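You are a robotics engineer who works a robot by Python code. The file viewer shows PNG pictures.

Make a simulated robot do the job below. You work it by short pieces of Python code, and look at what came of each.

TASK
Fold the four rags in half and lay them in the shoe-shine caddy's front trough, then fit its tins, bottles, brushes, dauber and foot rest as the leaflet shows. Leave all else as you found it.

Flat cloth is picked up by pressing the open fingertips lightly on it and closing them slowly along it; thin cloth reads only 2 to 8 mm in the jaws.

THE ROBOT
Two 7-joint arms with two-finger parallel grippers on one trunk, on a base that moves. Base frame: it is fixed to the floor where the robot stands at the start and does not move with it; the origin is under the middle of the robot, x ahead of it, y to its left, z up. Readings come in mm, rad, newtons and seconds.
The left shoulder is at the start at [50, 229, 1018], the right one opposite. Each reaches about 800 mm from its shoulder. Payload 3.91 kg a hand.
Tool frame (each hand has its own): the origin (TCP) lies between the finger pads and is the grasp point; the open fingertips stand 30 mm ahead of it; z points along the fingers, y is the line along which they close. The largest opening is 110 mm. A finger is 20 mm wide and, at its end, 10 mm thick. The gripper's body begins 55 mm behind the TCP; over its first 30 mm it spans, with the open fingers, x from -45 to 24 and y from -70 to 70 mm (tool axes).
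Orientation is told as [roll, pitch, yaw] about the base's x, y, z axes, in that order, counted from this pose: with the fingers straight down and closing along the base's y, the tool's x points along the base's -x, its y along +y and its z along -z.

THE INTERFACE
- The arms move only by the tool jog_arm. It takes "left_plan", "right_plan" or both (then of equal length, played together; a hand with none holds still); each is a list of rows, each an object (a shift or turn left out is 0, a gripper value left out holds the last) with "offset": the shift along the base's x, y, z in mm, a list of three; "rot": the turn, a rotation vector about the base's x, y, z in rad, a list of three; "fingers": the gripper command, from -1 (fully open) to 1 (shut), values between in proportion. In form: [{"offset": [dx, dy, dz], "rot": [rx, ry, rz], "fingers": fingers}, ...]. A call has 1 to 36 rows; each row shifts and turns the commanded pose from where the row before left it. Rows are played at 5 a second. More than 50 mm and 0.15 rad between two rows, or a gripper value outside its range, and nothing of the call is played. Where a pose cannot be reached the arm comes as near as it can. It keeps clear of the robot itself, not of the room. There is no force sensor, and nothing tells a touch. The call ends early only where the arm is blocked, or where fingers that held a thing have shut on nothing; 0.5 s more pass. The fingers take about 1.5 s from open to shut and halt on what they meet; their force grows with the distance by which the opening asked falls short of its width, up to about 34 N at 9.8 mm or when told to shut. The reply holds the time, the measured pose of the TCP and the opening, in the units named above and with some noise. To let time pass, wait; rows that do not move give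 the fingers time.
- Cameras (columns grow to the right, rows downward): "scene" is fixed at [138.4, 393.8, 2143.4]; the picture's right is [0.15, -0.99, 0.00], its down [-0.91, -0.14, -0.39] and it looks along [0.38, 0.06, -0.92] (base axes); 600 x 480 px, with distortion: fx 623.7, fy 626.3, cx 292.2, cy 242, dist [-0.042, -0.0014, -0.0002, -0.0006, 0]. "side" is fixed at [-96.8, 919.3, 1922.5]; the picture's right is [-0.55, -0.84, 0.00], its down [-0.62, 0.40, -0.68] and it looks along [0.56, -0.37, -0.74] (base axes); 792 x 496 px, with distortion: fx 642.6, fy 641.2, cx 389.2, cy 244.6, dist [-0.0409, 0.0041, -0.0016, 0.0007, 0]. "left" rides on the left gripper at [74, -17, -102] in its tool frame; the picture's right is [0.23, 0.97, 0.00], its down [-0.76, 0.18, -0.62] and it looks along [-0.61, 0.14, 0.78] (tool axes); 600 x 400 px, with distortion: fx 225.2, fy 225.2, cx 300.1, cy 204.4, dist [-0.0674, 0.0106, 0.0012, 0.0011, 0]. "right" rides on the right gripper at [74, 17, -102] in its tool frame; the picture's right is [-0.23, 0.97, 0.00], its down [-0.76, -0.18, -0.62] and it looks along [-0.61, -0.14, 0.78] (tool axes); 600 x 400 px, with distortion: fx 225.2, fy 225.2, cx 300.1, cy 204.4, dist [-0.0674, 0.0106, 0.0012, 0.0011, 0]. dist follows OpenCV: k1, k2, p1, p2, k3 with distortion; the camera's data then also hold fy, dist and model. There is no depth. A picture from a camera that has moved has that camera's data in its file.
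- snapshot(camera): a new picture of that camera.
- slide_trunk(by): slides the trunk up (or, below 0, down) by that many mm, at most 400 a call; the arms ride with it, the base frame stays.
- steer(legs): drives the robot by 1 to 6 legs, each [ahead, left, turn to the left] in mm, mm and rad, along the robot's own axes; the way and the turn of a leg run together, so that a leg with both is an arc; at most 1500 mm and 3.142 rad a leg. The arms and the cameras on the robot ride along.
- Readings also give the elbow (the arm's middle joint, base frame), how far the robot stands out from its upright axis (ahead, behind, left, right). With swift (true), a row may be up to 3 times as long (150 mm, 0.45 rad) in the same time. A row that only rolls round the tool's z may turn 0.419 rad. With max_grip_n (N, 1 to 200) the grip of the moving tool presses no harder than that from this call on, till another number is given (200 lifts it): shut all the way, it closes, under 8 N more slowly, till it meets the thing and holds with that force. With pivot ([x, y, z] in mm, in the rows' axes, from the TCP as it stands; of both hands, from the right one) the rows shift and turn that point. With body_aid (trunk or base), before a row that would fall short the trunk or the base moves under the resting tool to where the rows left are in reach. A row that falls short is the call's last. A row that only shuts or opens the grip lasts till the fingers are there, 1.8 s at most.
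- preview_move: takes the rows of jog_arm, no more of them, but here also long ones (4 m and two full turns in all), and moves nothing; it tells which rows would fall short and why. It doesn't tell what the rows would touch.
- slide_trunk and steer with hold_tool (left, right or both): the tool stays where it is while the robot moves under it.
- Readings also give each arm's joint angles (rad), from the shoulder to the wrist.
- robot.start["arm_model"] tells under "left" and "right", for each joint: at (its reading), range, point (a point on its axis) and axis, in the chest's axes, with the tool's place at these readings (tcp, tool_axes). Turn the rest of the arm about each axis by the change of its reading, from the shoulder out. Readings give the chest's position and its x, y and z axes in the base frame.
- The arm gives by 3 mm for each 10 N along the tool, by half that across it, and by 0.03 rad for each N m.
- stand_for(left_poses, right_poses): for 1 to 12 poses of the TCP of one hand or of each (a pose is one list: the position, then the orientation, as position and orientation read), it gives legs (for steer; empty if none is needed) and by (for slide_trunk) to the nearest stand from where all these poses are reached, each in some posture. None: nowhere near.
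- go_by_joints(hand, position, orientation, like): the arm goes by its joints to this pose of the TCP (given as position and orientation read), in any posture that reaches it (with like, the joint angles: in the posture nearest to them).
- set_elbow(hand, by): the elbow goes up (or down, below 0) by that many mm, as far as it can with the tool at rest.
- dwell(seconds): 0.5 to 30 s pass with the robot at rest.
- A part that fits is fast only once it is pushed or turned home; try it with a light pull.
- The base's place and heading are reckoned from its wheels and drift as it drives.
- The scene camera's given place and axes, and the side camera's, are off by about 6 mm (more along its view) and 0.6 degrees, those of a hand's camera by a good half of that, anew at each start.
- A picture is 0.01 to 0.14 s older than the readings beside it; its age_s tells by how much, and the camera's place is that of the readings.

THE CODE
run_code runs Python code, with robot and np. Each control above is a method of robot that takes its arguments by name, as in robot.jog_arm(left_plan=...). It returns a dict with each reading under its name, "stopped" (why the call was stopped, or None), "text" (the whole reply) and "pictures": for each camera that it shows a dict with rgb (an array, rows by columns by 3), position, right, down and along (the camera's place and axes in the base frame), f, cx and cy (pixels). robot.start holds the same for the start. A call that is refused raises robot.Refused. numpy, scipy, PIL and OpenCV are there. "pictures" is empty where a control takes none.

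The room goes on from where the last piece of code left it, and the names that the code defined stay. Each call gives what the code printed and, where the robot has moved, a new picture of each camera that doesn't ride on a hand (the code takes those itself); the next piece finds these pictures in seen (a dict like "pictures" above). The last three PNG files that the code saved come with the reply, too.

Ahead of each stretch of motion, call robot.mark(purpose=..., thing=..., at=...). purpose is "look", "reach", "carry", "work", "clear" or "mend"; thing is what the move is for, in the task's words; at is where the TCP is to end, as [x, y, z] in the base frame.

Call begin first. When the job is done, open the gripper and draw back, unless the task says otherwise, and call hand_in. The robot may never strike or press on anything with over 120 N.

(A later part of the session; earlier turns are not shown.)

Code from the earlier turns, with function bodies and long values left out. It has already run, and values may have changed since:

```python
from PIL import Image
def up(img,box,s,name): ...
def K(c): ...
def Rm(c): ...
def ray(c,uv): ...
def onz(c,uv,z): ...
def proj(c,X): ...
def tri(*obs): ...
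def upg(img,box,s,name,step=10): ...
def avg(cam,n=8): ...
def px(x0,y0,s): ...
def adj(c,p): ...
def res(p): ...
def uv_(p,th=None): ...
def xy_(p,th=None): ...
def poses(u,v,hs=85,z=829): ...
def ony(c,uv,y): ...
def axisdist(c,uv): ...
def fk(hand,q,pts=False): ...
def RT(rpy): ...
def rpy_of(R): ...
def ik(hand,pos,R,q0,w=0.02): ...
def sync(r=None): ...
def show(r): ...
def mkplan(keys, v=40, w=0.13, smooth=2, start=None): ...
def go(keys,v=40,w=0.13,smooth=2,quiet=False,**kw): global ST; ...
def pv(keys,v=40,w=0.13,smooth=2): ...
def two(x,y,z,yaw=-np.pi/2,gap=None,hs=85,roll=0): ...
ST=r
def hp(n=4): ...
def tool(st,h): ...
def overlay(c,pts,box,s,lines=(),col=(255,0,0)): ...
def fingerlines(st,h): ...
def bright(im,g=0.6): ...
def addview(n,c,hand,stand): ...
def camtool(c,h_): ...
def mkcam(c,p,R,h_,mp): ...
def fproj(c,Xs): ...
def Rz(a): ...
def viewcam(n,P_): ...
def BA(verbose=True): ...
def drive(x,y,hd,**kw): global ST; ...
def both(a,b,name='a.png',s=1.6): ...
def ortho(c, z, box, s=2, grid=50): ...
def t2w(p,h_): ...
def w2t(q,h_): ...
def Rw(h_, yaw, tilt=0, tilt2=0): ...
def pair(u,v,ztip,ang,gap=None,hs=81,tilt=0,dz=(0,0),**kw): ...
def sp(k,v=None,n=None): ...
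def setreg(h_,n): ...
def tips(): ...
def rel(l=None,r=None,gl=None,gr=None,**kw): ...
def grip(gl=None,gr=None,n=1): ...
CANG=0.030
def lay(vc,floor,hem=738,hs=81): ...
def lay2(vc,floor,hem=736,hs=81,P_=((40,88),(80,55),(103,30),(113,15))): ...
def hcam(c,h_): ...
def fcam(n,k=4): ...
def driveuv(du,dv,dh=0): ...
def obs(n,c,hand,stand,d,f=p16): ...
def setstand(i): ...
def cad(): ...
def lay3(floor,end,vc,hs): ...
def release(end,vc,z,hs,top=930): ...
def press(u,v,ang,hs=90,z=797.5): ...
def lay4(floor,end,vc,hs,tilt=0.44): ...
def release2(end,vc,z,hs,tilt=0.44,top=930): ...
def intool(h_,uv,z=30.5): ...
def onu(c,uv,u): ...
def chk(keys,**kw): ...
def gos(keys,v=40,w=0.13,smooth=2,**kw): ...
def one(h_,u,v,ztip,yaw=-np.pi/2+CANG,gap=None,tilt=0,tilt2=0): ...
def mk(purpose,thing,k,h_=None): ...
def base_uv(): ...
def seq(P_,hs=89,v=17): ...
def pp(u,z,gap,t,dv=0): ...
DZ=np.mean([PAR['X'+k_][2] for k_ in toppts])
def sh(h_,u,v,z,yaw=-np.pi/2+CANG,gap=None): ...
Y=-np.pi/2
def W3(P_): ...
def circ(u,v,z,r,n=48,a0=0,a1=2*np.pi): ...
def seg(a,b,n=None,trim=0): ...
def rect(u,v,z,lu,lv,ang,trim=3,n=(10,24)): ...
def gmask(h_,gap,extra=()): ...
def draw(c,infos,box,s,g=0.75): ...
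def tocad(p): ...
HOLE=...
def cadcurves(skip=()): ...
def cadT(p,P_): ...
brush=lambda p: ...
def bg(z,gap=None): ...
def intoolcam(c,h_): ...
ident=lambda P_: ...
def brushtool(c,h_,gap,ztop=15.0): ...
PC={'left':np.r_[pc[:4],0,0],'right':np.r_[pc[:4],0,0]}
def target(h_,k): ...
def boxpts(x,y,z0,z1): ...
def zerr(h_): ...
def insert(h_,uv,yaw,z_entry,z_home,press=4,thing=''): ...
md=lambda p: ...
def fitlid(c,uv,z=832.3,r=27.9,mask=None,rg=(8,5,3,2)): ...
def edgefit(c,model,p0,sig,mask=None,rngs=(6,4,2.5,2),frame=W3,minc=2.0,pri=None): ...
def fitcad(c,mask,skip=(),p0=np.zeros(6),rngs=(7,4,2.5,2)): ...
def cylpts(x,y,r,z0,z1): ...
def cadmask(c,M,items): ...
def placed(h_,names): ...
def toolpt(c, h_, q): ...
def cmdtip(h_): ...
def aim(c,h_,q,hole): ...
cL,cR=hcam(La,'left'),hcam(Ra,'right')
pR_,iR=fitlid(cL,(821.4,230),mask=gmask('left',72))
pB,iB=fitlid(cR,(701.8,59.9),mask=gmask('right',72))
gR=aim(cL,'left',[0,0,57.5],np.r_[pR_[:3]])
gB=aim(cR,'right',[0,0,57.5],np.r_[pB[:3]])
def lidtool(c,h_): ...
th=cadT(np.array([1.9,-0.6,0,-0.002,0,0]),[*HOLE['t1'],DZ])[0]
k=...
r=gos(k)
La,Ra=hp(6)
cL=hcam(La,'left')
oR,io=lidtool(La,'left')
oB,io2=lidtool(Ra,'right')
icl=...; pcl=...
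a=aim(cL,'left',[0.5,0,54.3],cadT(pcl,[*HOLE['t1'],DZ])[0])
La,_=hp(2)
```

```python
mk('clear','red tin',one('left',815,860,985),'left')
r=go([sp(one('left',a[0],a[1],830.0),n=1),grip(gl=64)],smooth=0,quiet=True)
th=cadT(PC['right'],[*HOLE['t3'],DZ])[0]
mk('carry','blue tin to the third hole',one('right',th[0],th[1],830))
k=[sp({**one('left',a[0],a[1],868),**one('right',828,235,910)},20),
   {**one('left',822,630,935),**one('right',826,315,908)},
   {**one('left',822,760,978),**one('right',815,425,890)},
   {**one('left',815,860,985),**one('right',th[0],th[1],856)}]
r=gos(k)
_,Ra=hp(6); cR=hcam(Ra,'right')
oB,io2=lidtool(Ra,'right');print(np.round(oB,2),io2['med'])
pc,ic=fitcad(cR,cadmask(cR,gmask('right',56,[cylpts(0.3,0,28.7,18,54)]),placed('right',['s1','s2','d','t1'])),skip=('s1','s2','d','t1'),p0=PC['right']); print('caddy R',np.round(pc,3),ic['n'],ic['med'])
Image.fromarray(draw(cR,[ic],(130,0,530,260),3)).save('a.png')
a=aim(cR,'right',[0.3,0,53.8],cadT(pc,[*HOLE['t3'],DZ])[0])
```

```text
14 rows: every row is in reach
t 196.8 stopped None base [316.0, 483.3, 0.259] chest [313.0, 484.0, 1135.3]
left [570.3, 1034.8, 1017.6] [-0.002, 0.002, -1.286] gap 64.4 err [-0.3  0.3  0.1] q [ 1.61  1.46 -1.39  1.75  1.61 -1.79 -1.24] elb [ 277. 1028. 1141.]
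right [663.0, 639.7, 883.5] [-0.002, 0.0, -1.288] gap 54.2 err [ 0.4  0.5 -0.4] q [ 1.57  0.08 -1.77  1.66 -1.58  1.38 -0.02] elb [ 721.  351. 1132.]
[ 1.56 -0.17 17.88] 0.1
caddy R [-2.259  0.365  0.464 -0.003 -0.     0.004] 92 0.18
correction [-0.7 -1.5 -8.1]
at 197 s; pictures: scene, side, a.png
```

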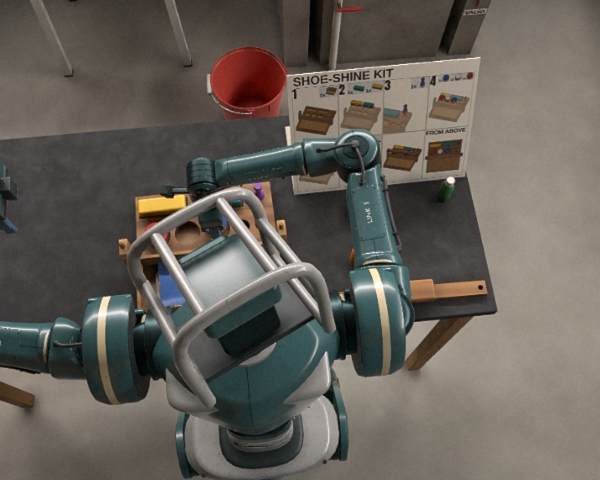

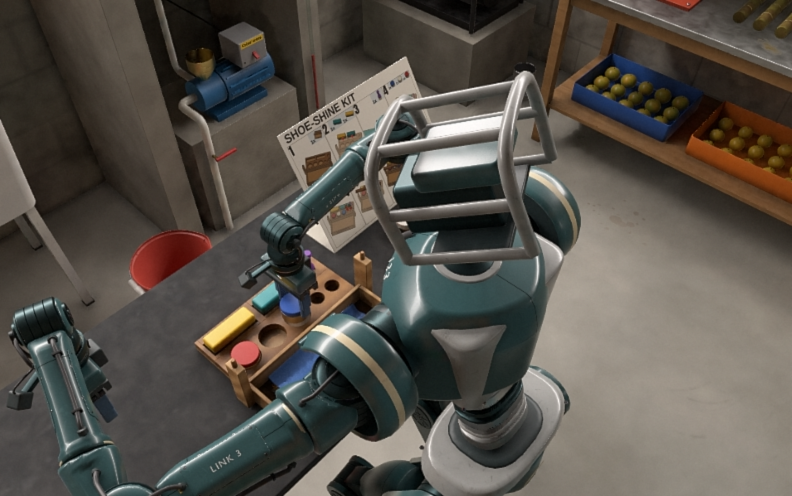

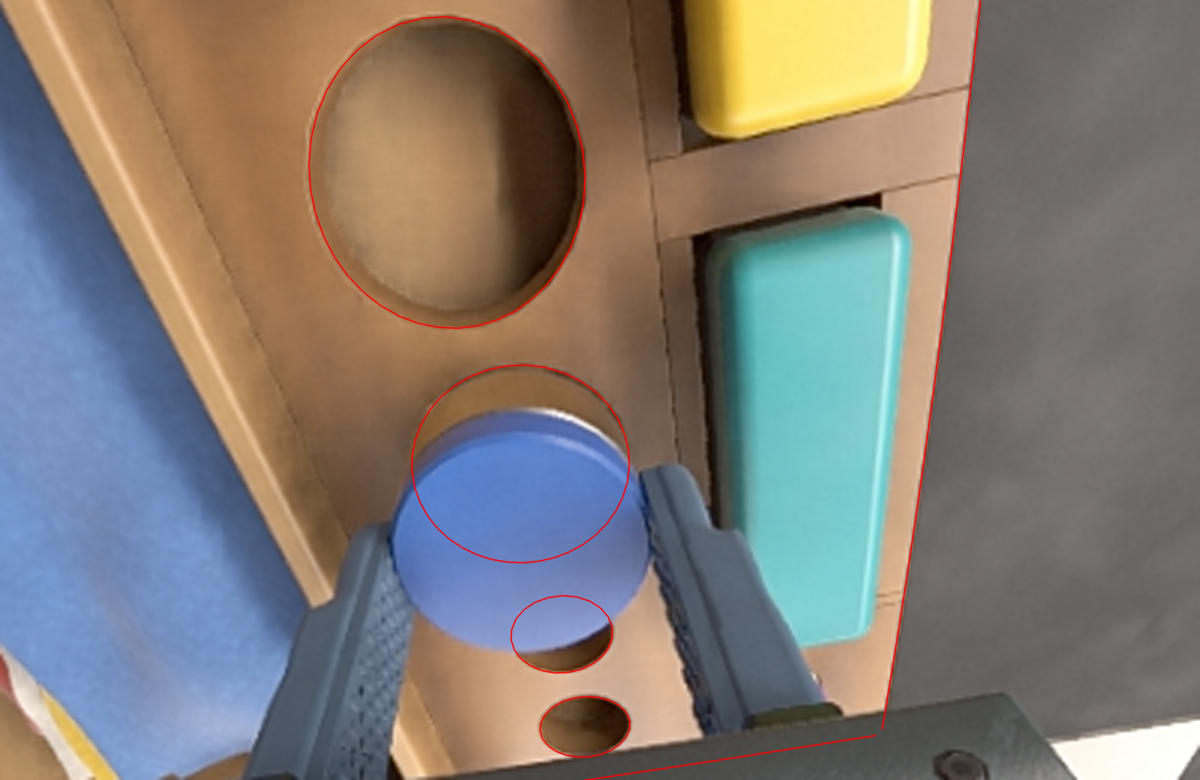

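```python
PC['right']=np.r_[pc[:4],0,0]
a=a+[0,-0.2,0]
ok=insert('right',a,Y+CANG,a[2],a[2]-17.7,press=3)
_,Ra=hp(2); up(Ra['rgb'],(180,50,420,240),4,'a.png')
zt=t2w(np.array(ST['right_position'])-[0,0,30],'right')[2]
if ok and zt<831.5:
    mk('clear','blue tin',one('right',a[0],a[1],870))
    r=go([sp(one('right',a[0],a[1],zt-0.5),n=1),grip(gr=64)],smooth=0,quiet=True)
    mk('reach','white tin',one('right',822.3,97.3,820))
    k=[sp(one('right',a[0],a[1],868),20),one('right',820,410,900),one('right',828,300,908),one('right',823,130,885,gap=72),sp(one('right',822.3,97.5,860,gap=72),25)]
    r=gos(k)
    _,Ra=hp(6); cR=hcam(Ra,'right')
    pW,iW=fitlid(cR,(822.3,97.3),mask=gmask('right',72));print('white',np.round(pW,2),iW['med'])
    Image.fromarray(draw(cR,[iW],(100,0,500,230),3)).save('b.png')
```

```text
4 rows: every row is in reach
t 198.0 stopped None base [316.0, 483.3, 0.259] chest [312.9, 483.9, 1135.3]
left [570.3, 1034.4, 1017.9] [-0.002, 0.004, -1.286] gap 64.4 err [-0.3 -0.1  0.4] q [ 1.61  1.46 -1.39  1.76  1.61 -1.79 -1.24] elb [ 278. 1028. 1141.]
right [662.7, 637.0, 870.9] [-0.002, 0.0, -1.288] gap 54.2 err [ 0.4 -0.4 -0.4] q [ 1.55  0.08 -1.78  1.66 -1.61  1.36 -0.02] elb [ 721.  349. 1125.]
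5 rows: every row is in reach
t 199.3 stopped None base [316.0, 483.3, 0.259] chest [312.8, 483.8, 1135.4]
left [570.1, 1034.3, 1018.0] [0.0, 0.004, -1.286] gap 64.4 err [-0.5 -0.2  0.5] q [ 1.61  1.46 -1.39  1.76  1.61 -1.79 -1.24] elb [ 277. 1028. 1141.]
right [663.0, 637.6, 856.0] [-0.002, 0.0, -1.288] gap 54.2 err [0.7 0.2 0.9] q [ 1.53  0.07 -1.81  1.64 -1.63  1.34 -0.02] elb [ 721.  351. 1117.]
left tip [814.5 860.  985.5]
right tip [806.4 454.  828.1]
17 rows: every row is in reach
t 203.8 stopped None base [316.0, 483.3, 0.259] chest [312.7, 483.7, 1136.5]
left [570.2, 1034.4, 1017.9] [-0.002, 0.004, -1.286] gap 64.4 err [-0.4 -0.1  0.4] q [ 1.61  1.46 -1.39  1.76  1.61 -1.79 -1.24] elb [ 277. 1028. 1142.]
right [767.9, 296.0, 888.1] [0.002, -0.002, -1.286] gap 72.2 err [ 0.2 -0.5  0.2] q [ 1.64  1.18 -1.85  2.04 -1.65  1.37 -0.73] elb [ 623.   40. 1140.]
white [821.28  97.94 832.51  29.14] 0.79
at 204 s; pictures: scene, side, a.png, b.png
```

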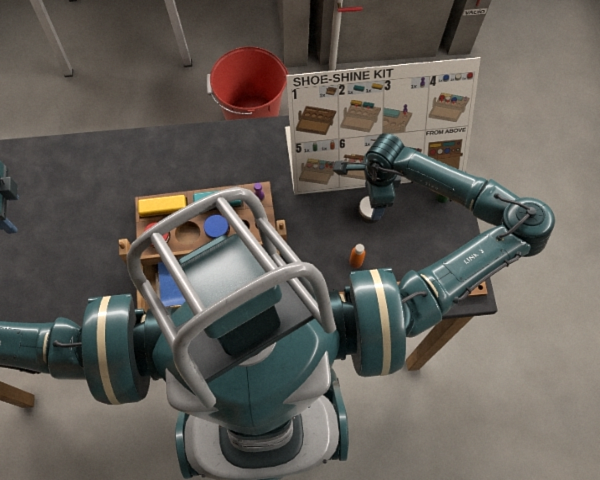

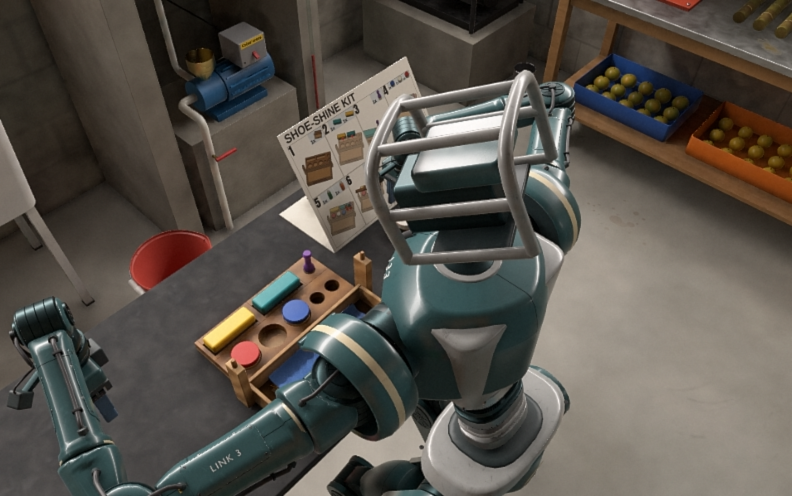

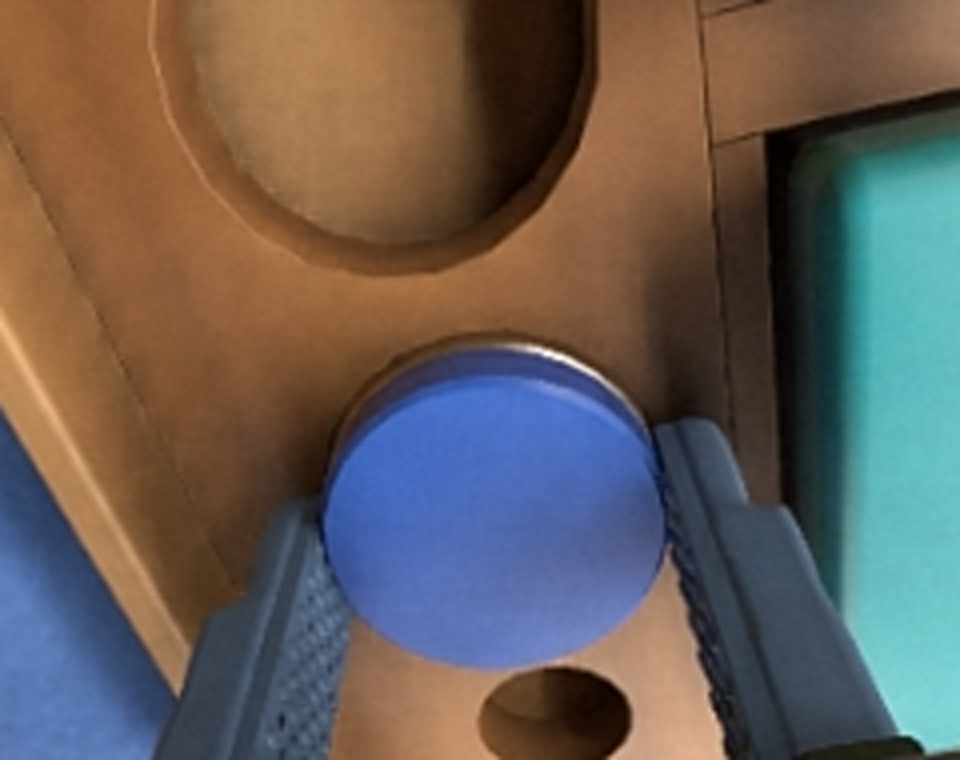

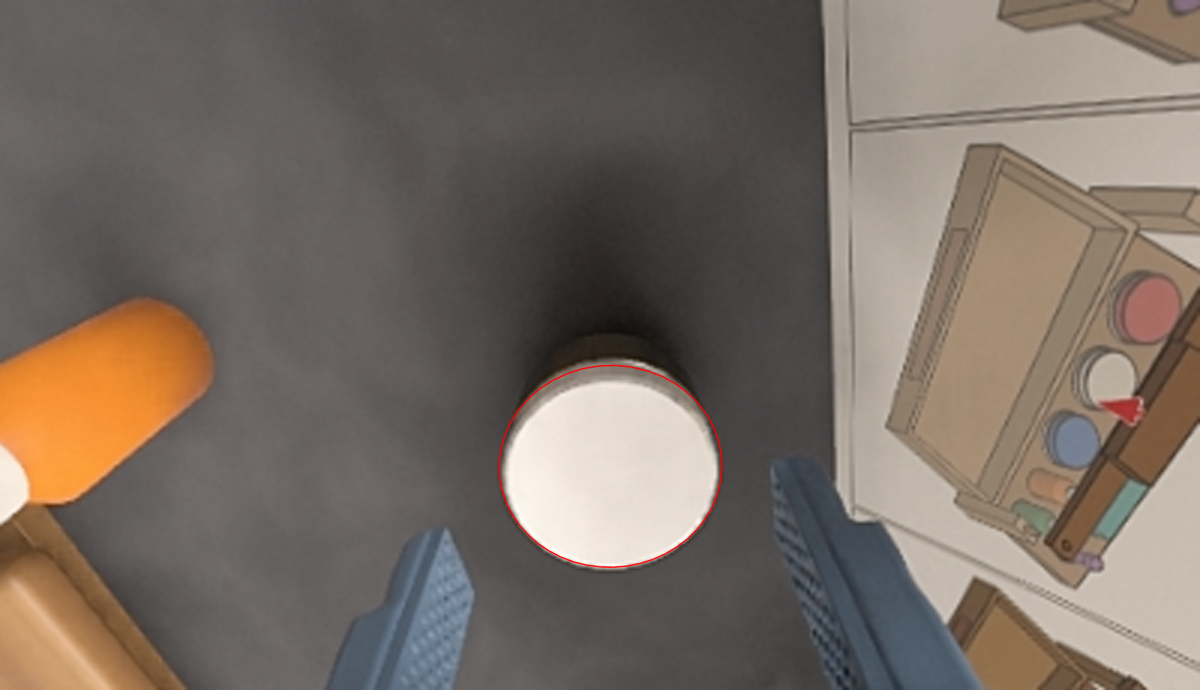

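```python
pW,iW=edgefit(cR,lambda p:[circ(p[0],p[1],p[2],p[3],48)],[821.3,96.3,832.3,27.7],[3,3,1,0.3],gmask('right',72),(2,1.5,1.5),minc=1);print(np.round(pW,2),iW['med'])
gW=aim(cR,'right',[0,0,57.5],pW[:3])
r=gos([sp(one('right',gW[0],gW[1],820.5,gap=70),14),sp(one('right',gW[0],gW[1],820.5),n=1),grip(gr=40)],smooth=1,max_grip_n=30)
_,Ra=hp(4); Rw0=Ra
assert 52<r['right_finger_gap']<60
zp=t2w(np.array(ST['right_position'])-[0,0,30],'right')[2]; print('pick tip z',zp)
th=cadT(PC['right'],[*HOLE['t2'],DZ])[0]
mk('carry','white tin to the middle hole',one('right',th[0],th[1],828))
k=[sp(one('right',gW[0],gW[1]+2,865),22),one('right',827,200,903),one('right',826,330,907),one('right',812,470,895),one('right',th[0],th[1]-4,875),sp(one('right',th[0],th[1],855),18)]
r=gos(k)
_,Ra=hp(6); cR=hcam(Ra,'right')
def lidtool2(c,h_,z): return edgefit(intoolcam(c,h_),lambda p:[circ(p[0],p[1],z,p[2],48)],[0,0,27.7],[3,1,0.4],gmask(h_,50),(2.5,2,1.5),frame=ident,minc=1)
zl=30-(832.3-zp)
oW,io=lidtool2(Ra,'right',zl);print(zl,np.round(oW,2),io['med'],np.round(lidtool2(Rw0,'right',zl)[0],2))
pc,ic=fitcad(cR,cadmask(cR,gmask('right',56,[cylpts(0.3,0,28.7,18,54)]),placed('right',['s1','s2','d','t1','t3'])),skip=('s1','s2','d','t1','t3'),p0=PC['right']); print('caddy R',np.round(pc,3),ic['n'],ic['med'])
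Image.fromarray(draw(cR,[ic],(130,0,530,260),3)).save('a.png')
Image.fromarray(np.hstack([draw(intoolcam(x,'right'),[io,dict(curves=[circ(oW[0],oW[1],zl+34,27.5)])],(230,90,380,240),5) for x in (Rw0,Ra)])).save('b.png')
a=aim(cR,'right',[oW[0],0,zl+34],cadT(pc,[*HOLE['t2'],DZ])[0])
```

```text
[820.99  95.43 832.36  27.7 ] 0.23
correction [-0.7 -2.5 -0.5]
6 rows: every row is in reach
t 206.1 stopped None base [316.0, 483.3, 0.259] chest [312.7, 483.7, 1136.5]
left [570.2, 1034.4, 1017.9] [-0.002, 0.004, -1.286] gap 64.4 err [-0.4 -0.1  0.4] q [ 1.61  1.46 -1.39  1.76  1.61 -1.79 -1.24] elb [ 277. 1028. 1142.]
right [767.9, 293.9, 848.2] [0.0, -0.002, -1.286] gap 54.2 err [ 0.2  0.  -0.2] q [ 1.55  1.16 -1.88  2.   -1.72  1.28 -0.73] elb [ 627.   44. 1128.]
pick tip z 820.3416170600377
20 rows: every row is in reach
t 210.5 stopped None base [316.0, 483.3, 0.259] chest [312.8, 483.9, 1135.6]
left [570.2, 1034.4, 1017.8] [-0.002, 0.004, -1.286] gap 64.4 err [-0.4 -0.1  0.3] q [ 1.64  1.46 -1.41  1.76  1.62 -1.79 -1.24] elb [ 277. 1028. 1142.]
right [643.3, 705.4, 882.9] [0.003, 0.001, -1.287] gap 54.2 err [0.7 0.2 0. ] q [ 1.56 -0.14 -1.76  1.42 -1.56  1.38 -0.03] elb [ 697.  415. 1129.]
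18.041617060037765 [ 0.3  -0.19 28.15] 0.12 [-0.6  -0.4  27.46]
caddy R [-1.522  0.883  0.378 -0.001 -0.     0.   ] 34 0.13
correction [ 0.5 -0.8 -9.1]
at 211 s; pictures: scene, side, a.png, b.png
```

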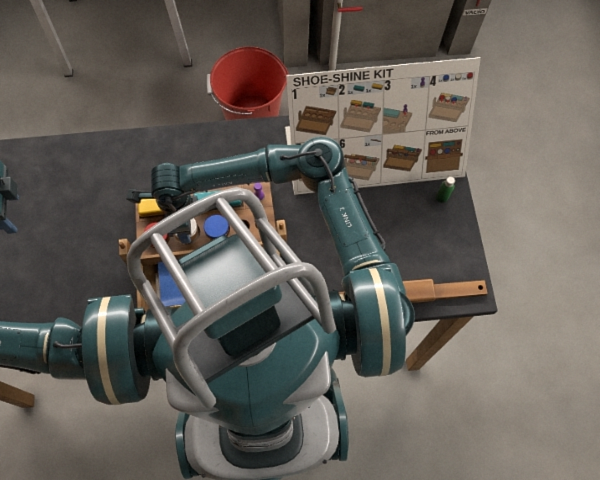

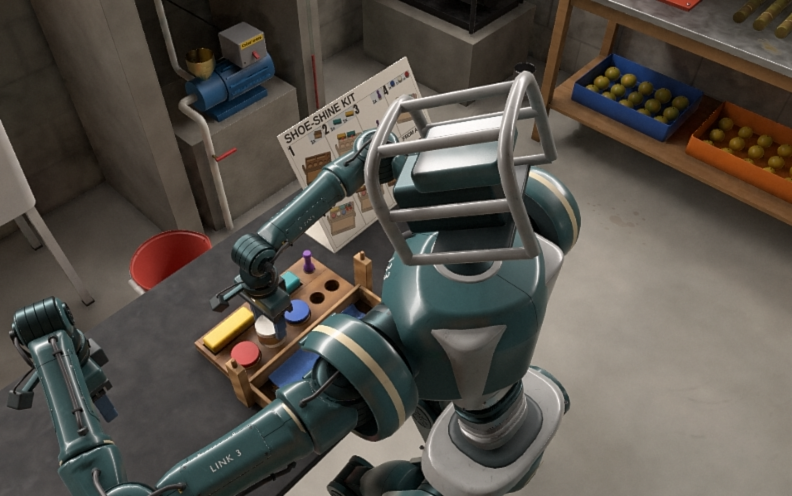

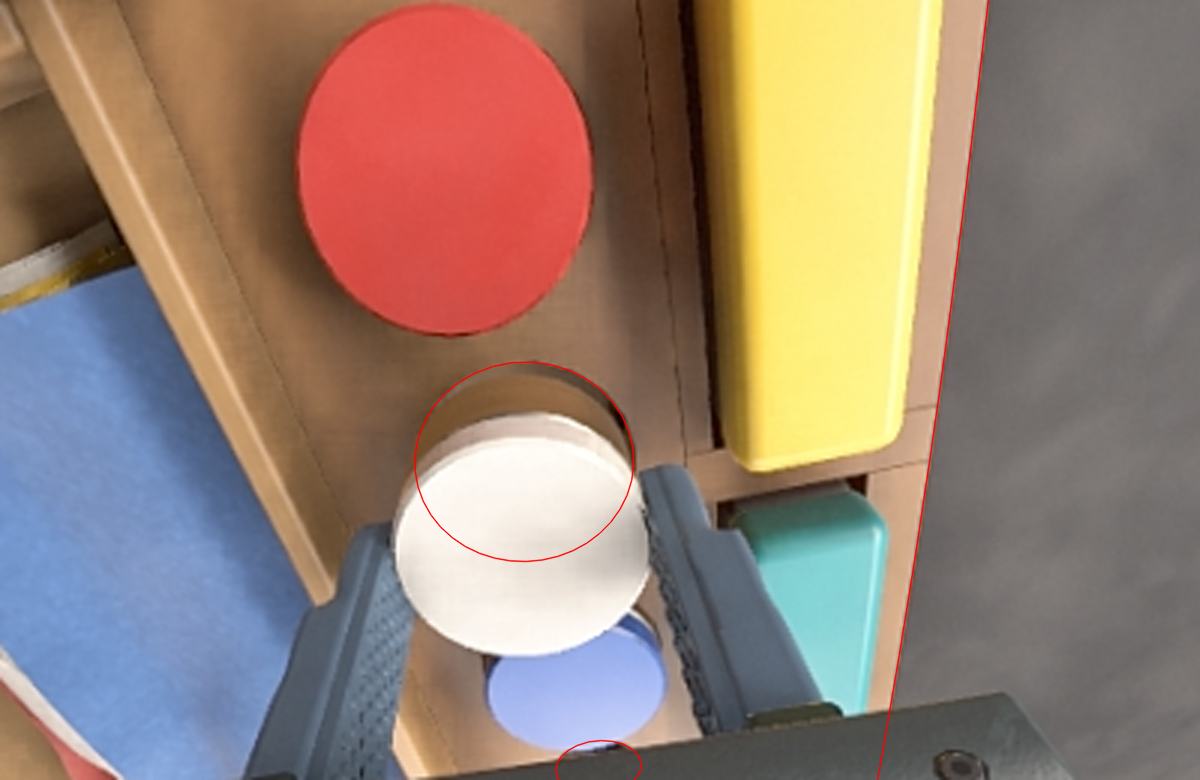

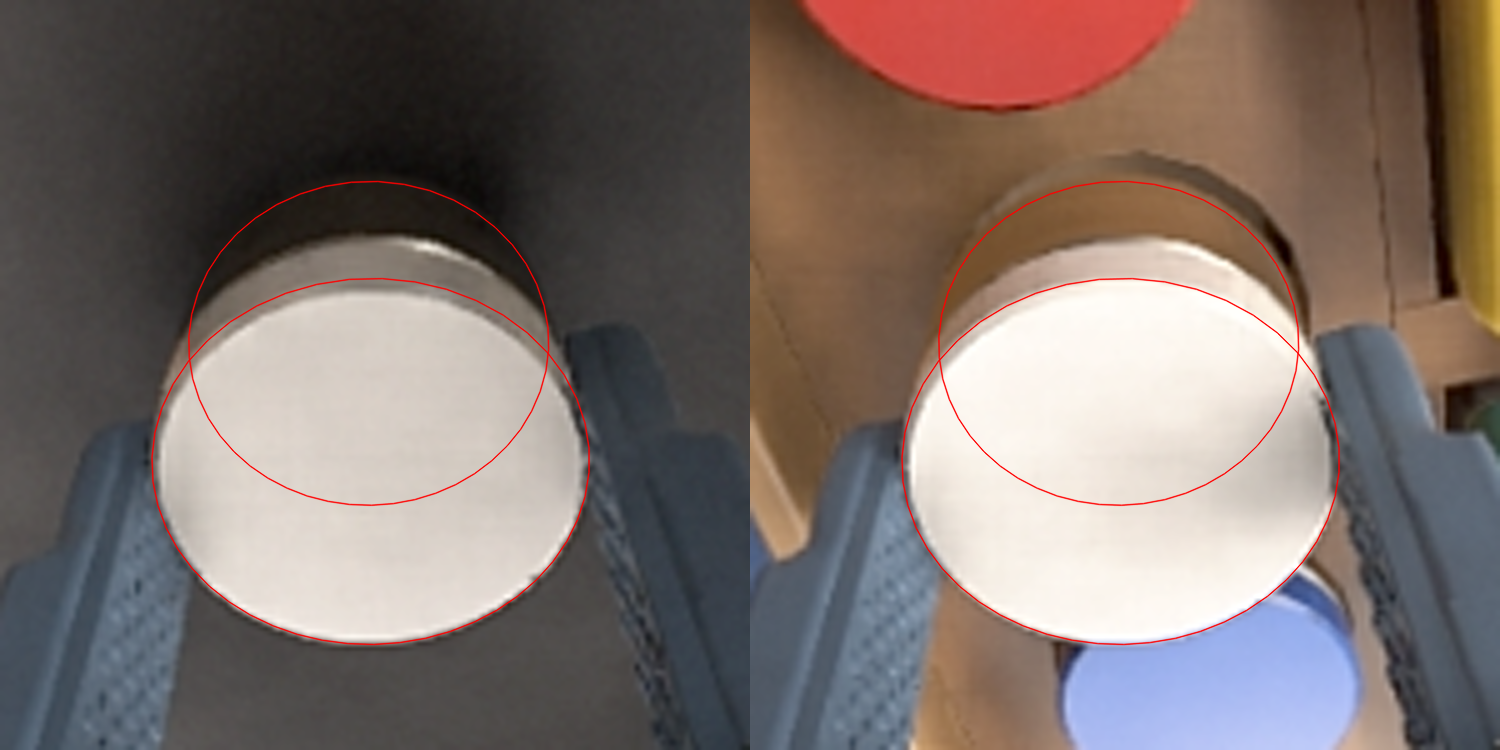

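```python
import inspect
print(a,pc,tips())
PC['right']=np.r_[pc[:4],0,0]
ok=insert('right',a,Y+CANG,a[2],a[2]-17.7,press=3)
print(ok,tips(),zerr('right'))
```

```text
left tip [814.5 860.1 985.3]
right tip [804.5 524.6 855. ]
[804.18293009 523.79729331 845.89982152] [-1.52229624  0.88322059  0.37841644 -0.00096071 -0.0001597   0.00002436] None
4 rows: every row is in reach
t 211.6 stopped None base [316.0, 483.3, 0.259] chest [312.9, 484.0, 1135.6]
left [570.2, 1034.5, 1017.8] [-0.002, 0.004, -1.286] gap 64.4 err [-0.4 -0.   0.3] q [ 1.64  1.46 -1.41  1.76  1.62 -1.79 -1.24] elb [ 277. 1028. 1142.]
right [644.0, 704.6, 869.0] [0.003, 0.0, -1.287] gap 54.2 err [ 0.7  0.  -0.3] q [ 1.54 -0.14 -1.78  1.42 -1.57  1.36 -0.03] elb [ 697.  415. 1122.]
5 rows: every row is in reach
t 212.9 stopped None base [316.0, 483.3, 0.259] chest [312.5, 483.7, 1135.7]
left [570.1, 1034.1, 1018.1] [0.0, 0.004, -1.286] gap 64.4 err [-0.5 -0.4  0.6] q [ 1.64  1.46 -1.41  1.76  1.62 -1.79 -1.24] elb [ 277. 1028. 1142.]
right [643.8, 704.5, 855.6] [0.003, 0.001, -1.287] gap 54.2 err [ 0.5 -0.1  2.5] q [ 1.52 -0.15 -1.8   1.4  -1.59  1.34 -0.04] elb [ 696.  416. 1114.]
left tip [814.4 859.9 985.6]
right tip [804.8 523.6 827.7]
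left tip [814.4 859.9 985.6]
right tip [804.8 523.6 827.7]
True None 2.541795543467174
at 213 s; pictures: scene, side
```

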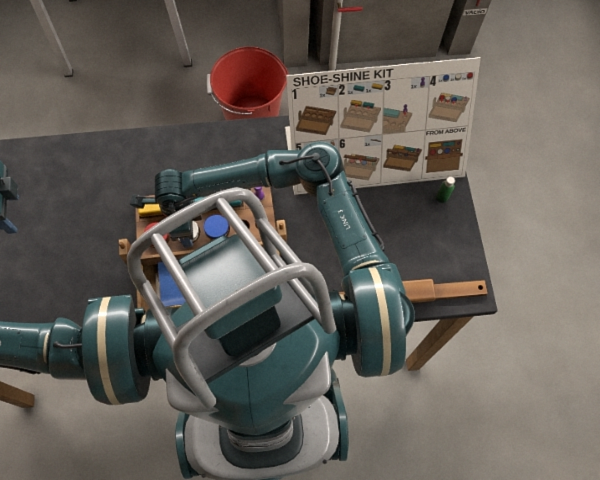

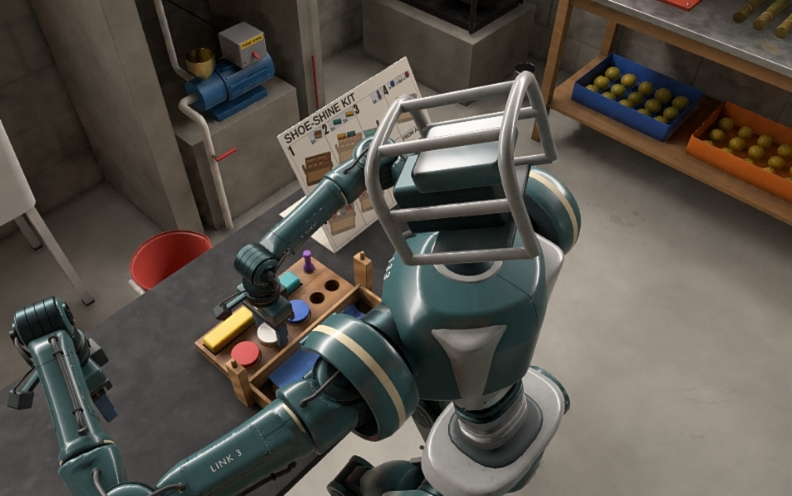

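```python
k0=one('right',804.6,523.6,872,gap=64)
mk('clear','white tin',k0,'right')
go([grip(gr=64)],quiet=True)
k1=one('right',812,515,895,gap=64)
k2=one('right',828,400,925,gap=60)
k3=one('right',822,255,935,gap=56)
k4=one('right',720,160,935,gap=56)
k5=one('right',701,147,912,gap=56)
go([sp(k0,v=30)],quiet=True) if False else None
mk('reach','orange bottle',k5,'right')
r=gos([sp(k0,v=25),k1,k2,k3,k4,sp(k5,v=25)],v=45)
tips()
cl,cr=hp(4)
from PIL import Image
Image.fromarray(cr['rgb'].astype(np.uint8)).resize((1500,1000),Image.LANCZOS).save('a.png')
```

```text
18 rows: right hand would fall short: row 17 (row 17: joint 4 at its end (1 is at the shoulder); short by 4.0 mm and 0.0 rad; the last pose is in reach with the trunk moved by -50.0 mm; with body_aid the robot looks for a place from which the rows are in reach)
Traceback (most recent call last):
  File "code81", line 11, in <module>
    r=gos([sp(k0,v=25),k1,k2,k3,k4,sp(k5,v=25)],v=45)
  File "code45", line 5, in gos
    if not chk(keys,v=v,w=w,smooth=smooth): raise RuntimeError('not in reach')
                                            ^^^^^^^^^^^^^^^^^^^^^^^^^^^^^^^^^^
RuntimeError: not in reach
at 214 s; pictures: scene, side
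```

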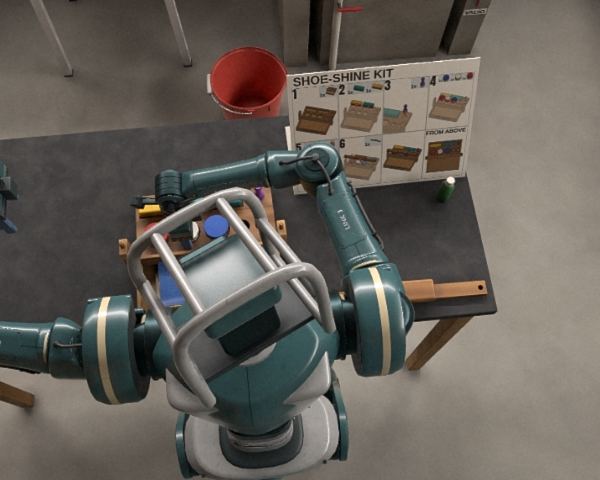

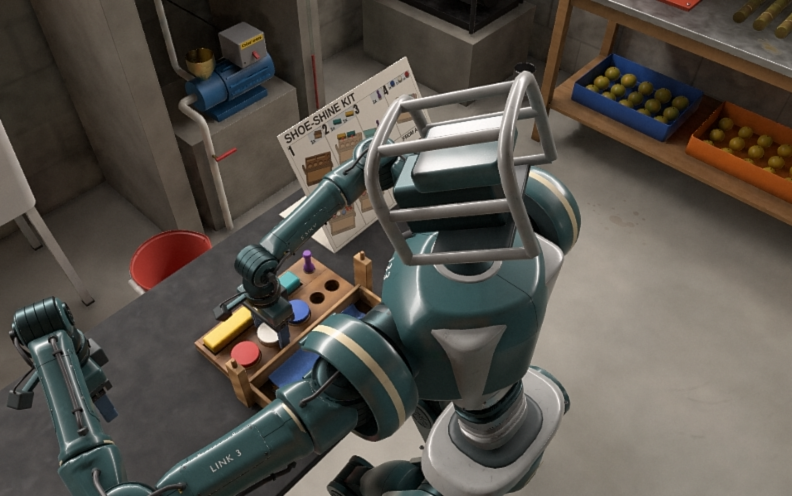

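```python
sync(ST) if False else None
k3=one('right',822,255,930,gap=56)
k4=one('right',801,147,915,gap=56)
mk('reach','orange bottle',one('right',701,147,915),'right')
r=gos([sp(k0,v=25),k1,k2,k3,k4],v=45)
driveuv(-100,0)
tips(); print(base_uv())
cl,cr=hp(4)
from PIL import Image
Image.fromarray(cr['rgb'].astype(np.uint8)).resize((1500,1000),Image.LANCZOS).save('a.png')
```

```text
15 rows: every row is in reach
t 217.4 stopped None base [316.0, 483.3, 0.259] chest [312.8, 484.1, 1136.6]
left [570.1, 1034.4, 1017.8] [-0.002, 0.004, -1.286] gap 64.4 err [-0.5 -0.1  0.3] q [ 1.63  1.46 -1.41  1.76  1.62 -1.79 -1.24] elb [ 277. 1028. 1143.]
right [735.4, 338.8, 942.6] [0.003, 0.003, -1.287] gap 56.6 err [ 0.7 -0.2 -0.3] q [ 1.72  1.11 -1.76  2.17 -1.54  1.49 -0.55] elb [ 638.   55. 1156.]
leg [-99.99461264   1.03799923] 0.0
t 218.8 stopped None base [218.8, 458.2, 0.263] chest [214.8, 459.6, 1136.4]
left [472.7, 1009.8, 1018.2] [0.0, 0.004, -1.288] gap 64.4 err [0. 0. 0.] q [ 1.63  1.46 -1.41  1.76  1.62 -1.79 -1.24] elb [ 180. 1004. 1143.]
right [637.2, 314.1, 943.0] [0.004, 0.003, -1.29] gap 56.6 err [0. 0. 0.] q [ 1.72  1.11 -1.76  2.17 -1.55  1.49 -0.55] elb [ 540.   30. 1156.]
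left tip [714.  860.8 985.7]
right tip [700.5 147.4 915.1]
(array([326.94823268, 392.4574328 ]), np.float64(0.009451159682217408))
at 219 s; pictures: scene, side, a.png
```

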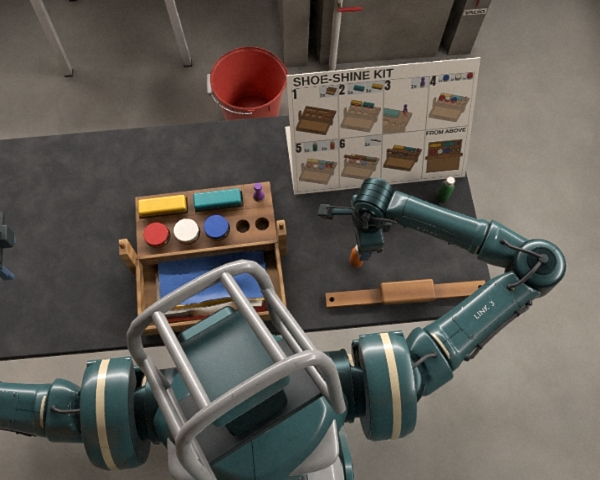

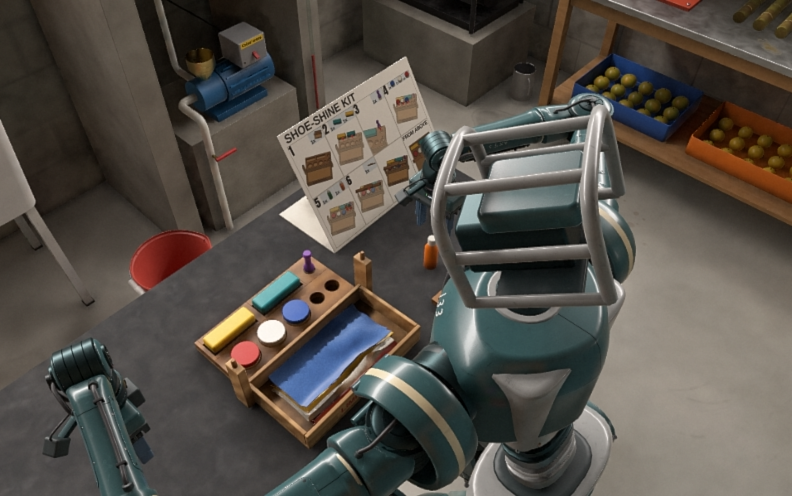

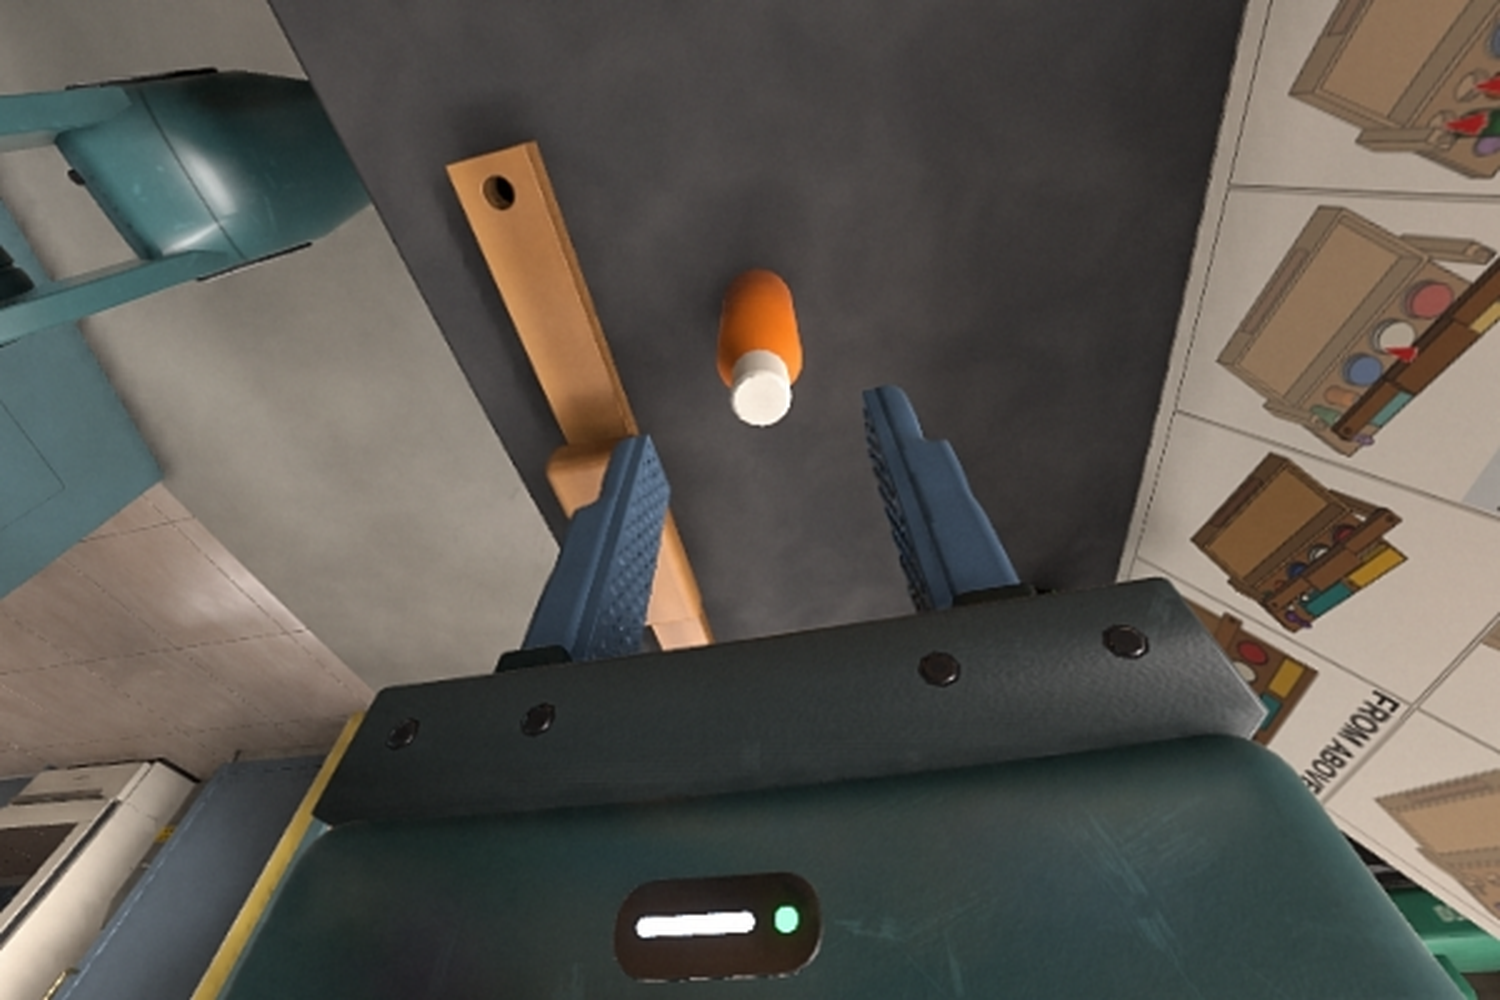

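```python
c=hcam(cr,'right')
camu=uv_(c['position']); print(camu)
print('cap top',uv_(onz(c,(304.3,158.5),889)),'foot near edge',uv_(onz(c,(303.5,107.5),798)))
def botmodel(cam,zb=798):
    # p: u,v,ztop,r,rcap,zsh
    def m(p):
        u,v,zt,r,rc=p[:5]; zb_=zb if len(p)<6 else p[5]
        ang=np.arctan2(cam[1]-v,cam[0]-u); D=np.hypot(cam[1]-v,cam[0]-u); da=np.arccos(r/D)
        out=[circ(u,v,zt,rc,36),circ(u,v,zb_+0.5,r,24,ang-da,ang+da)]
        for s in (-1,1):
            x,y=u+r*np.cos(ang+s*da),v+r*np.sin(ang+s*da)
            out.append(seg((x,y,zb_+5),(x,y,zb_+62),16))
        return out
    return m
M=gmask('right',56.6)
q0=uv_(onz(c,(304.3,158.5),889))
pb,inf=edgefit(c,botmodel(camu),[q0[0],q0[1],889,15,10],[5,5,5,2,2],M,(5,3,2,1.5),minc=1.5)
print(pb,inf['n'],inf['med'])
im=draw(c,[inf],(260,90,350,190),9)
Image.fromarray(im).save('a.png') if isinstance(im,np.ndarray) else im.save('a.png')
up(cr['rgb'],(260,90,350,190),9,'b.png')
print(toolpt(c,'right',[0,0,30]),cmdtip('right'))
```

```text
[ 714.50472665  228.98268386 1048.17871988]
cap top [700.92963549 148.61131484 889.        ] foot near edge [704.0751582  162.28891097 798.        ]
[700.61236726 148.05824267 889.25820051  14.89272294   9.20426401] 91 0.17
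[700.08700452 148.43414378 915.2201619 ] [700.46396332 147.40143535 915.14199206]
at 219 s; pictures: a.png, b.png
```

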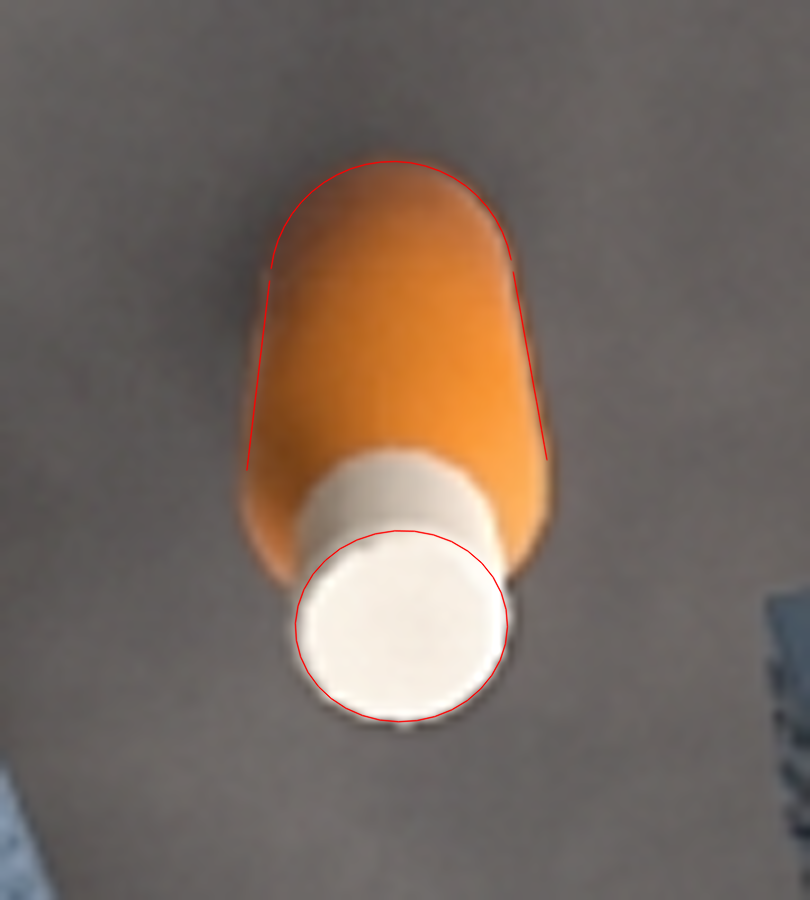

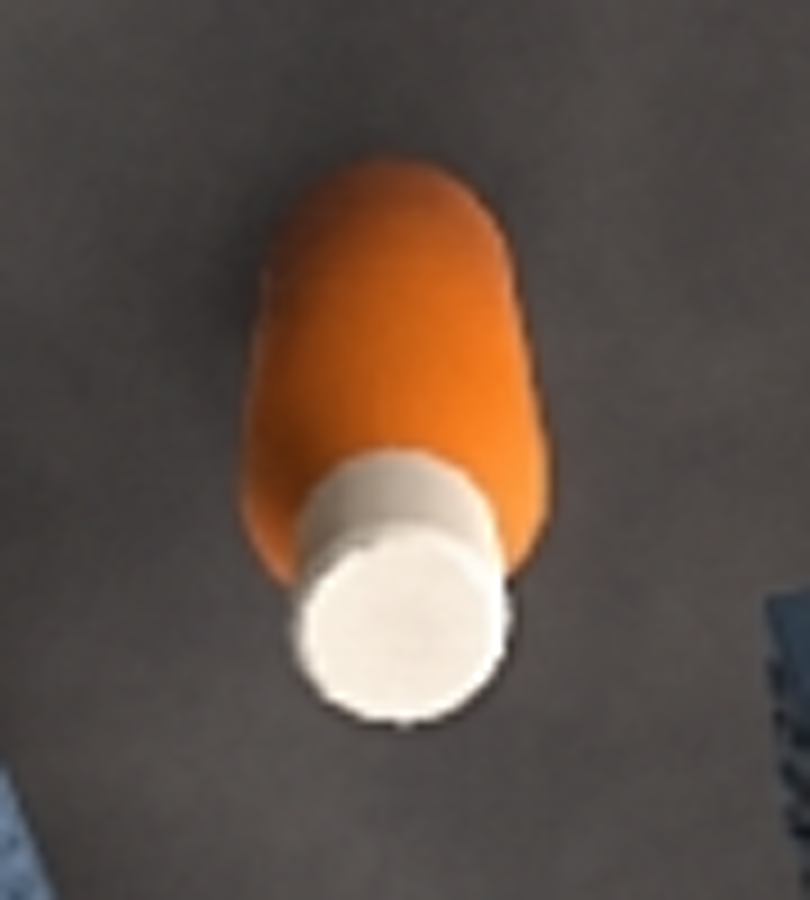

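```python
a=aim(c,'right',[0,0,30],np.array([pb[0],pb[1],841.]))
k=one('right',a[0],a[1],a[2],gap=48)
mk('reach','orange bottle',k,'right')
gos([sp(k,v=22),grip(n=1)],smooth=1)
r=go([grip(gr=0)],max_grip_n=15)
tips()
cl,cr=hp(4); up(cr['rgb'],(150,60,450,330),4,'a.png')
```

```text
correction [  0.5  -0.4 -74.2]
6 rows: every row is in reach
t 220.7 stopped None base [218.3, 458.1, 0.263] chest [214.7, 459.6, 1136.4]
left [472.6, 1009.8, 1018.0] [-0.002, 0.004, -1.288] gap 64.4 err [-0.1  0.  -0.2] q [ 1.63  1.46 -1.41  1.76  1.62 -1.79 -1.24] elb [ 180. 1003. 1143.]
right [638.9, 313.6, 869.1] [0.002, 0.003, -1.288] gap 47.6 err [ 1.  -0.4  0.3] q [ 1.56  1.09 -1.83  2.12 -1.72  1.34 -0.54] elb [ 546.   36. 1129.]
t 222.7 stopped None base [218.3, 458.1, 0.263] chest [214.7, 459.7, 1136.4]
left [472.6, 1009.8, 1018.0] [-0.002, 0.004, -1.288] gap 64.4 err [-0.1  0.  -0.2] q [ 1.63  1.46 -1.41  1.76  1.62 -1.79 -1.24] elb [ 180. 1003. 1143.]
right [638.8, 314.1, 869.3] [0.0, -0.003, -1.29] gap 29.2 err [0.9 0.1 0.5] q [ 1.56  1.08 -1.83  2.12 -1.72  1.35 -0.53] elb [ 547.   37. 1129.]
left tip [713.9 860.8 985.5]
right tip [701.9 146.8 841.4]
at 223 s; pictures: scene, side, a.png
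```

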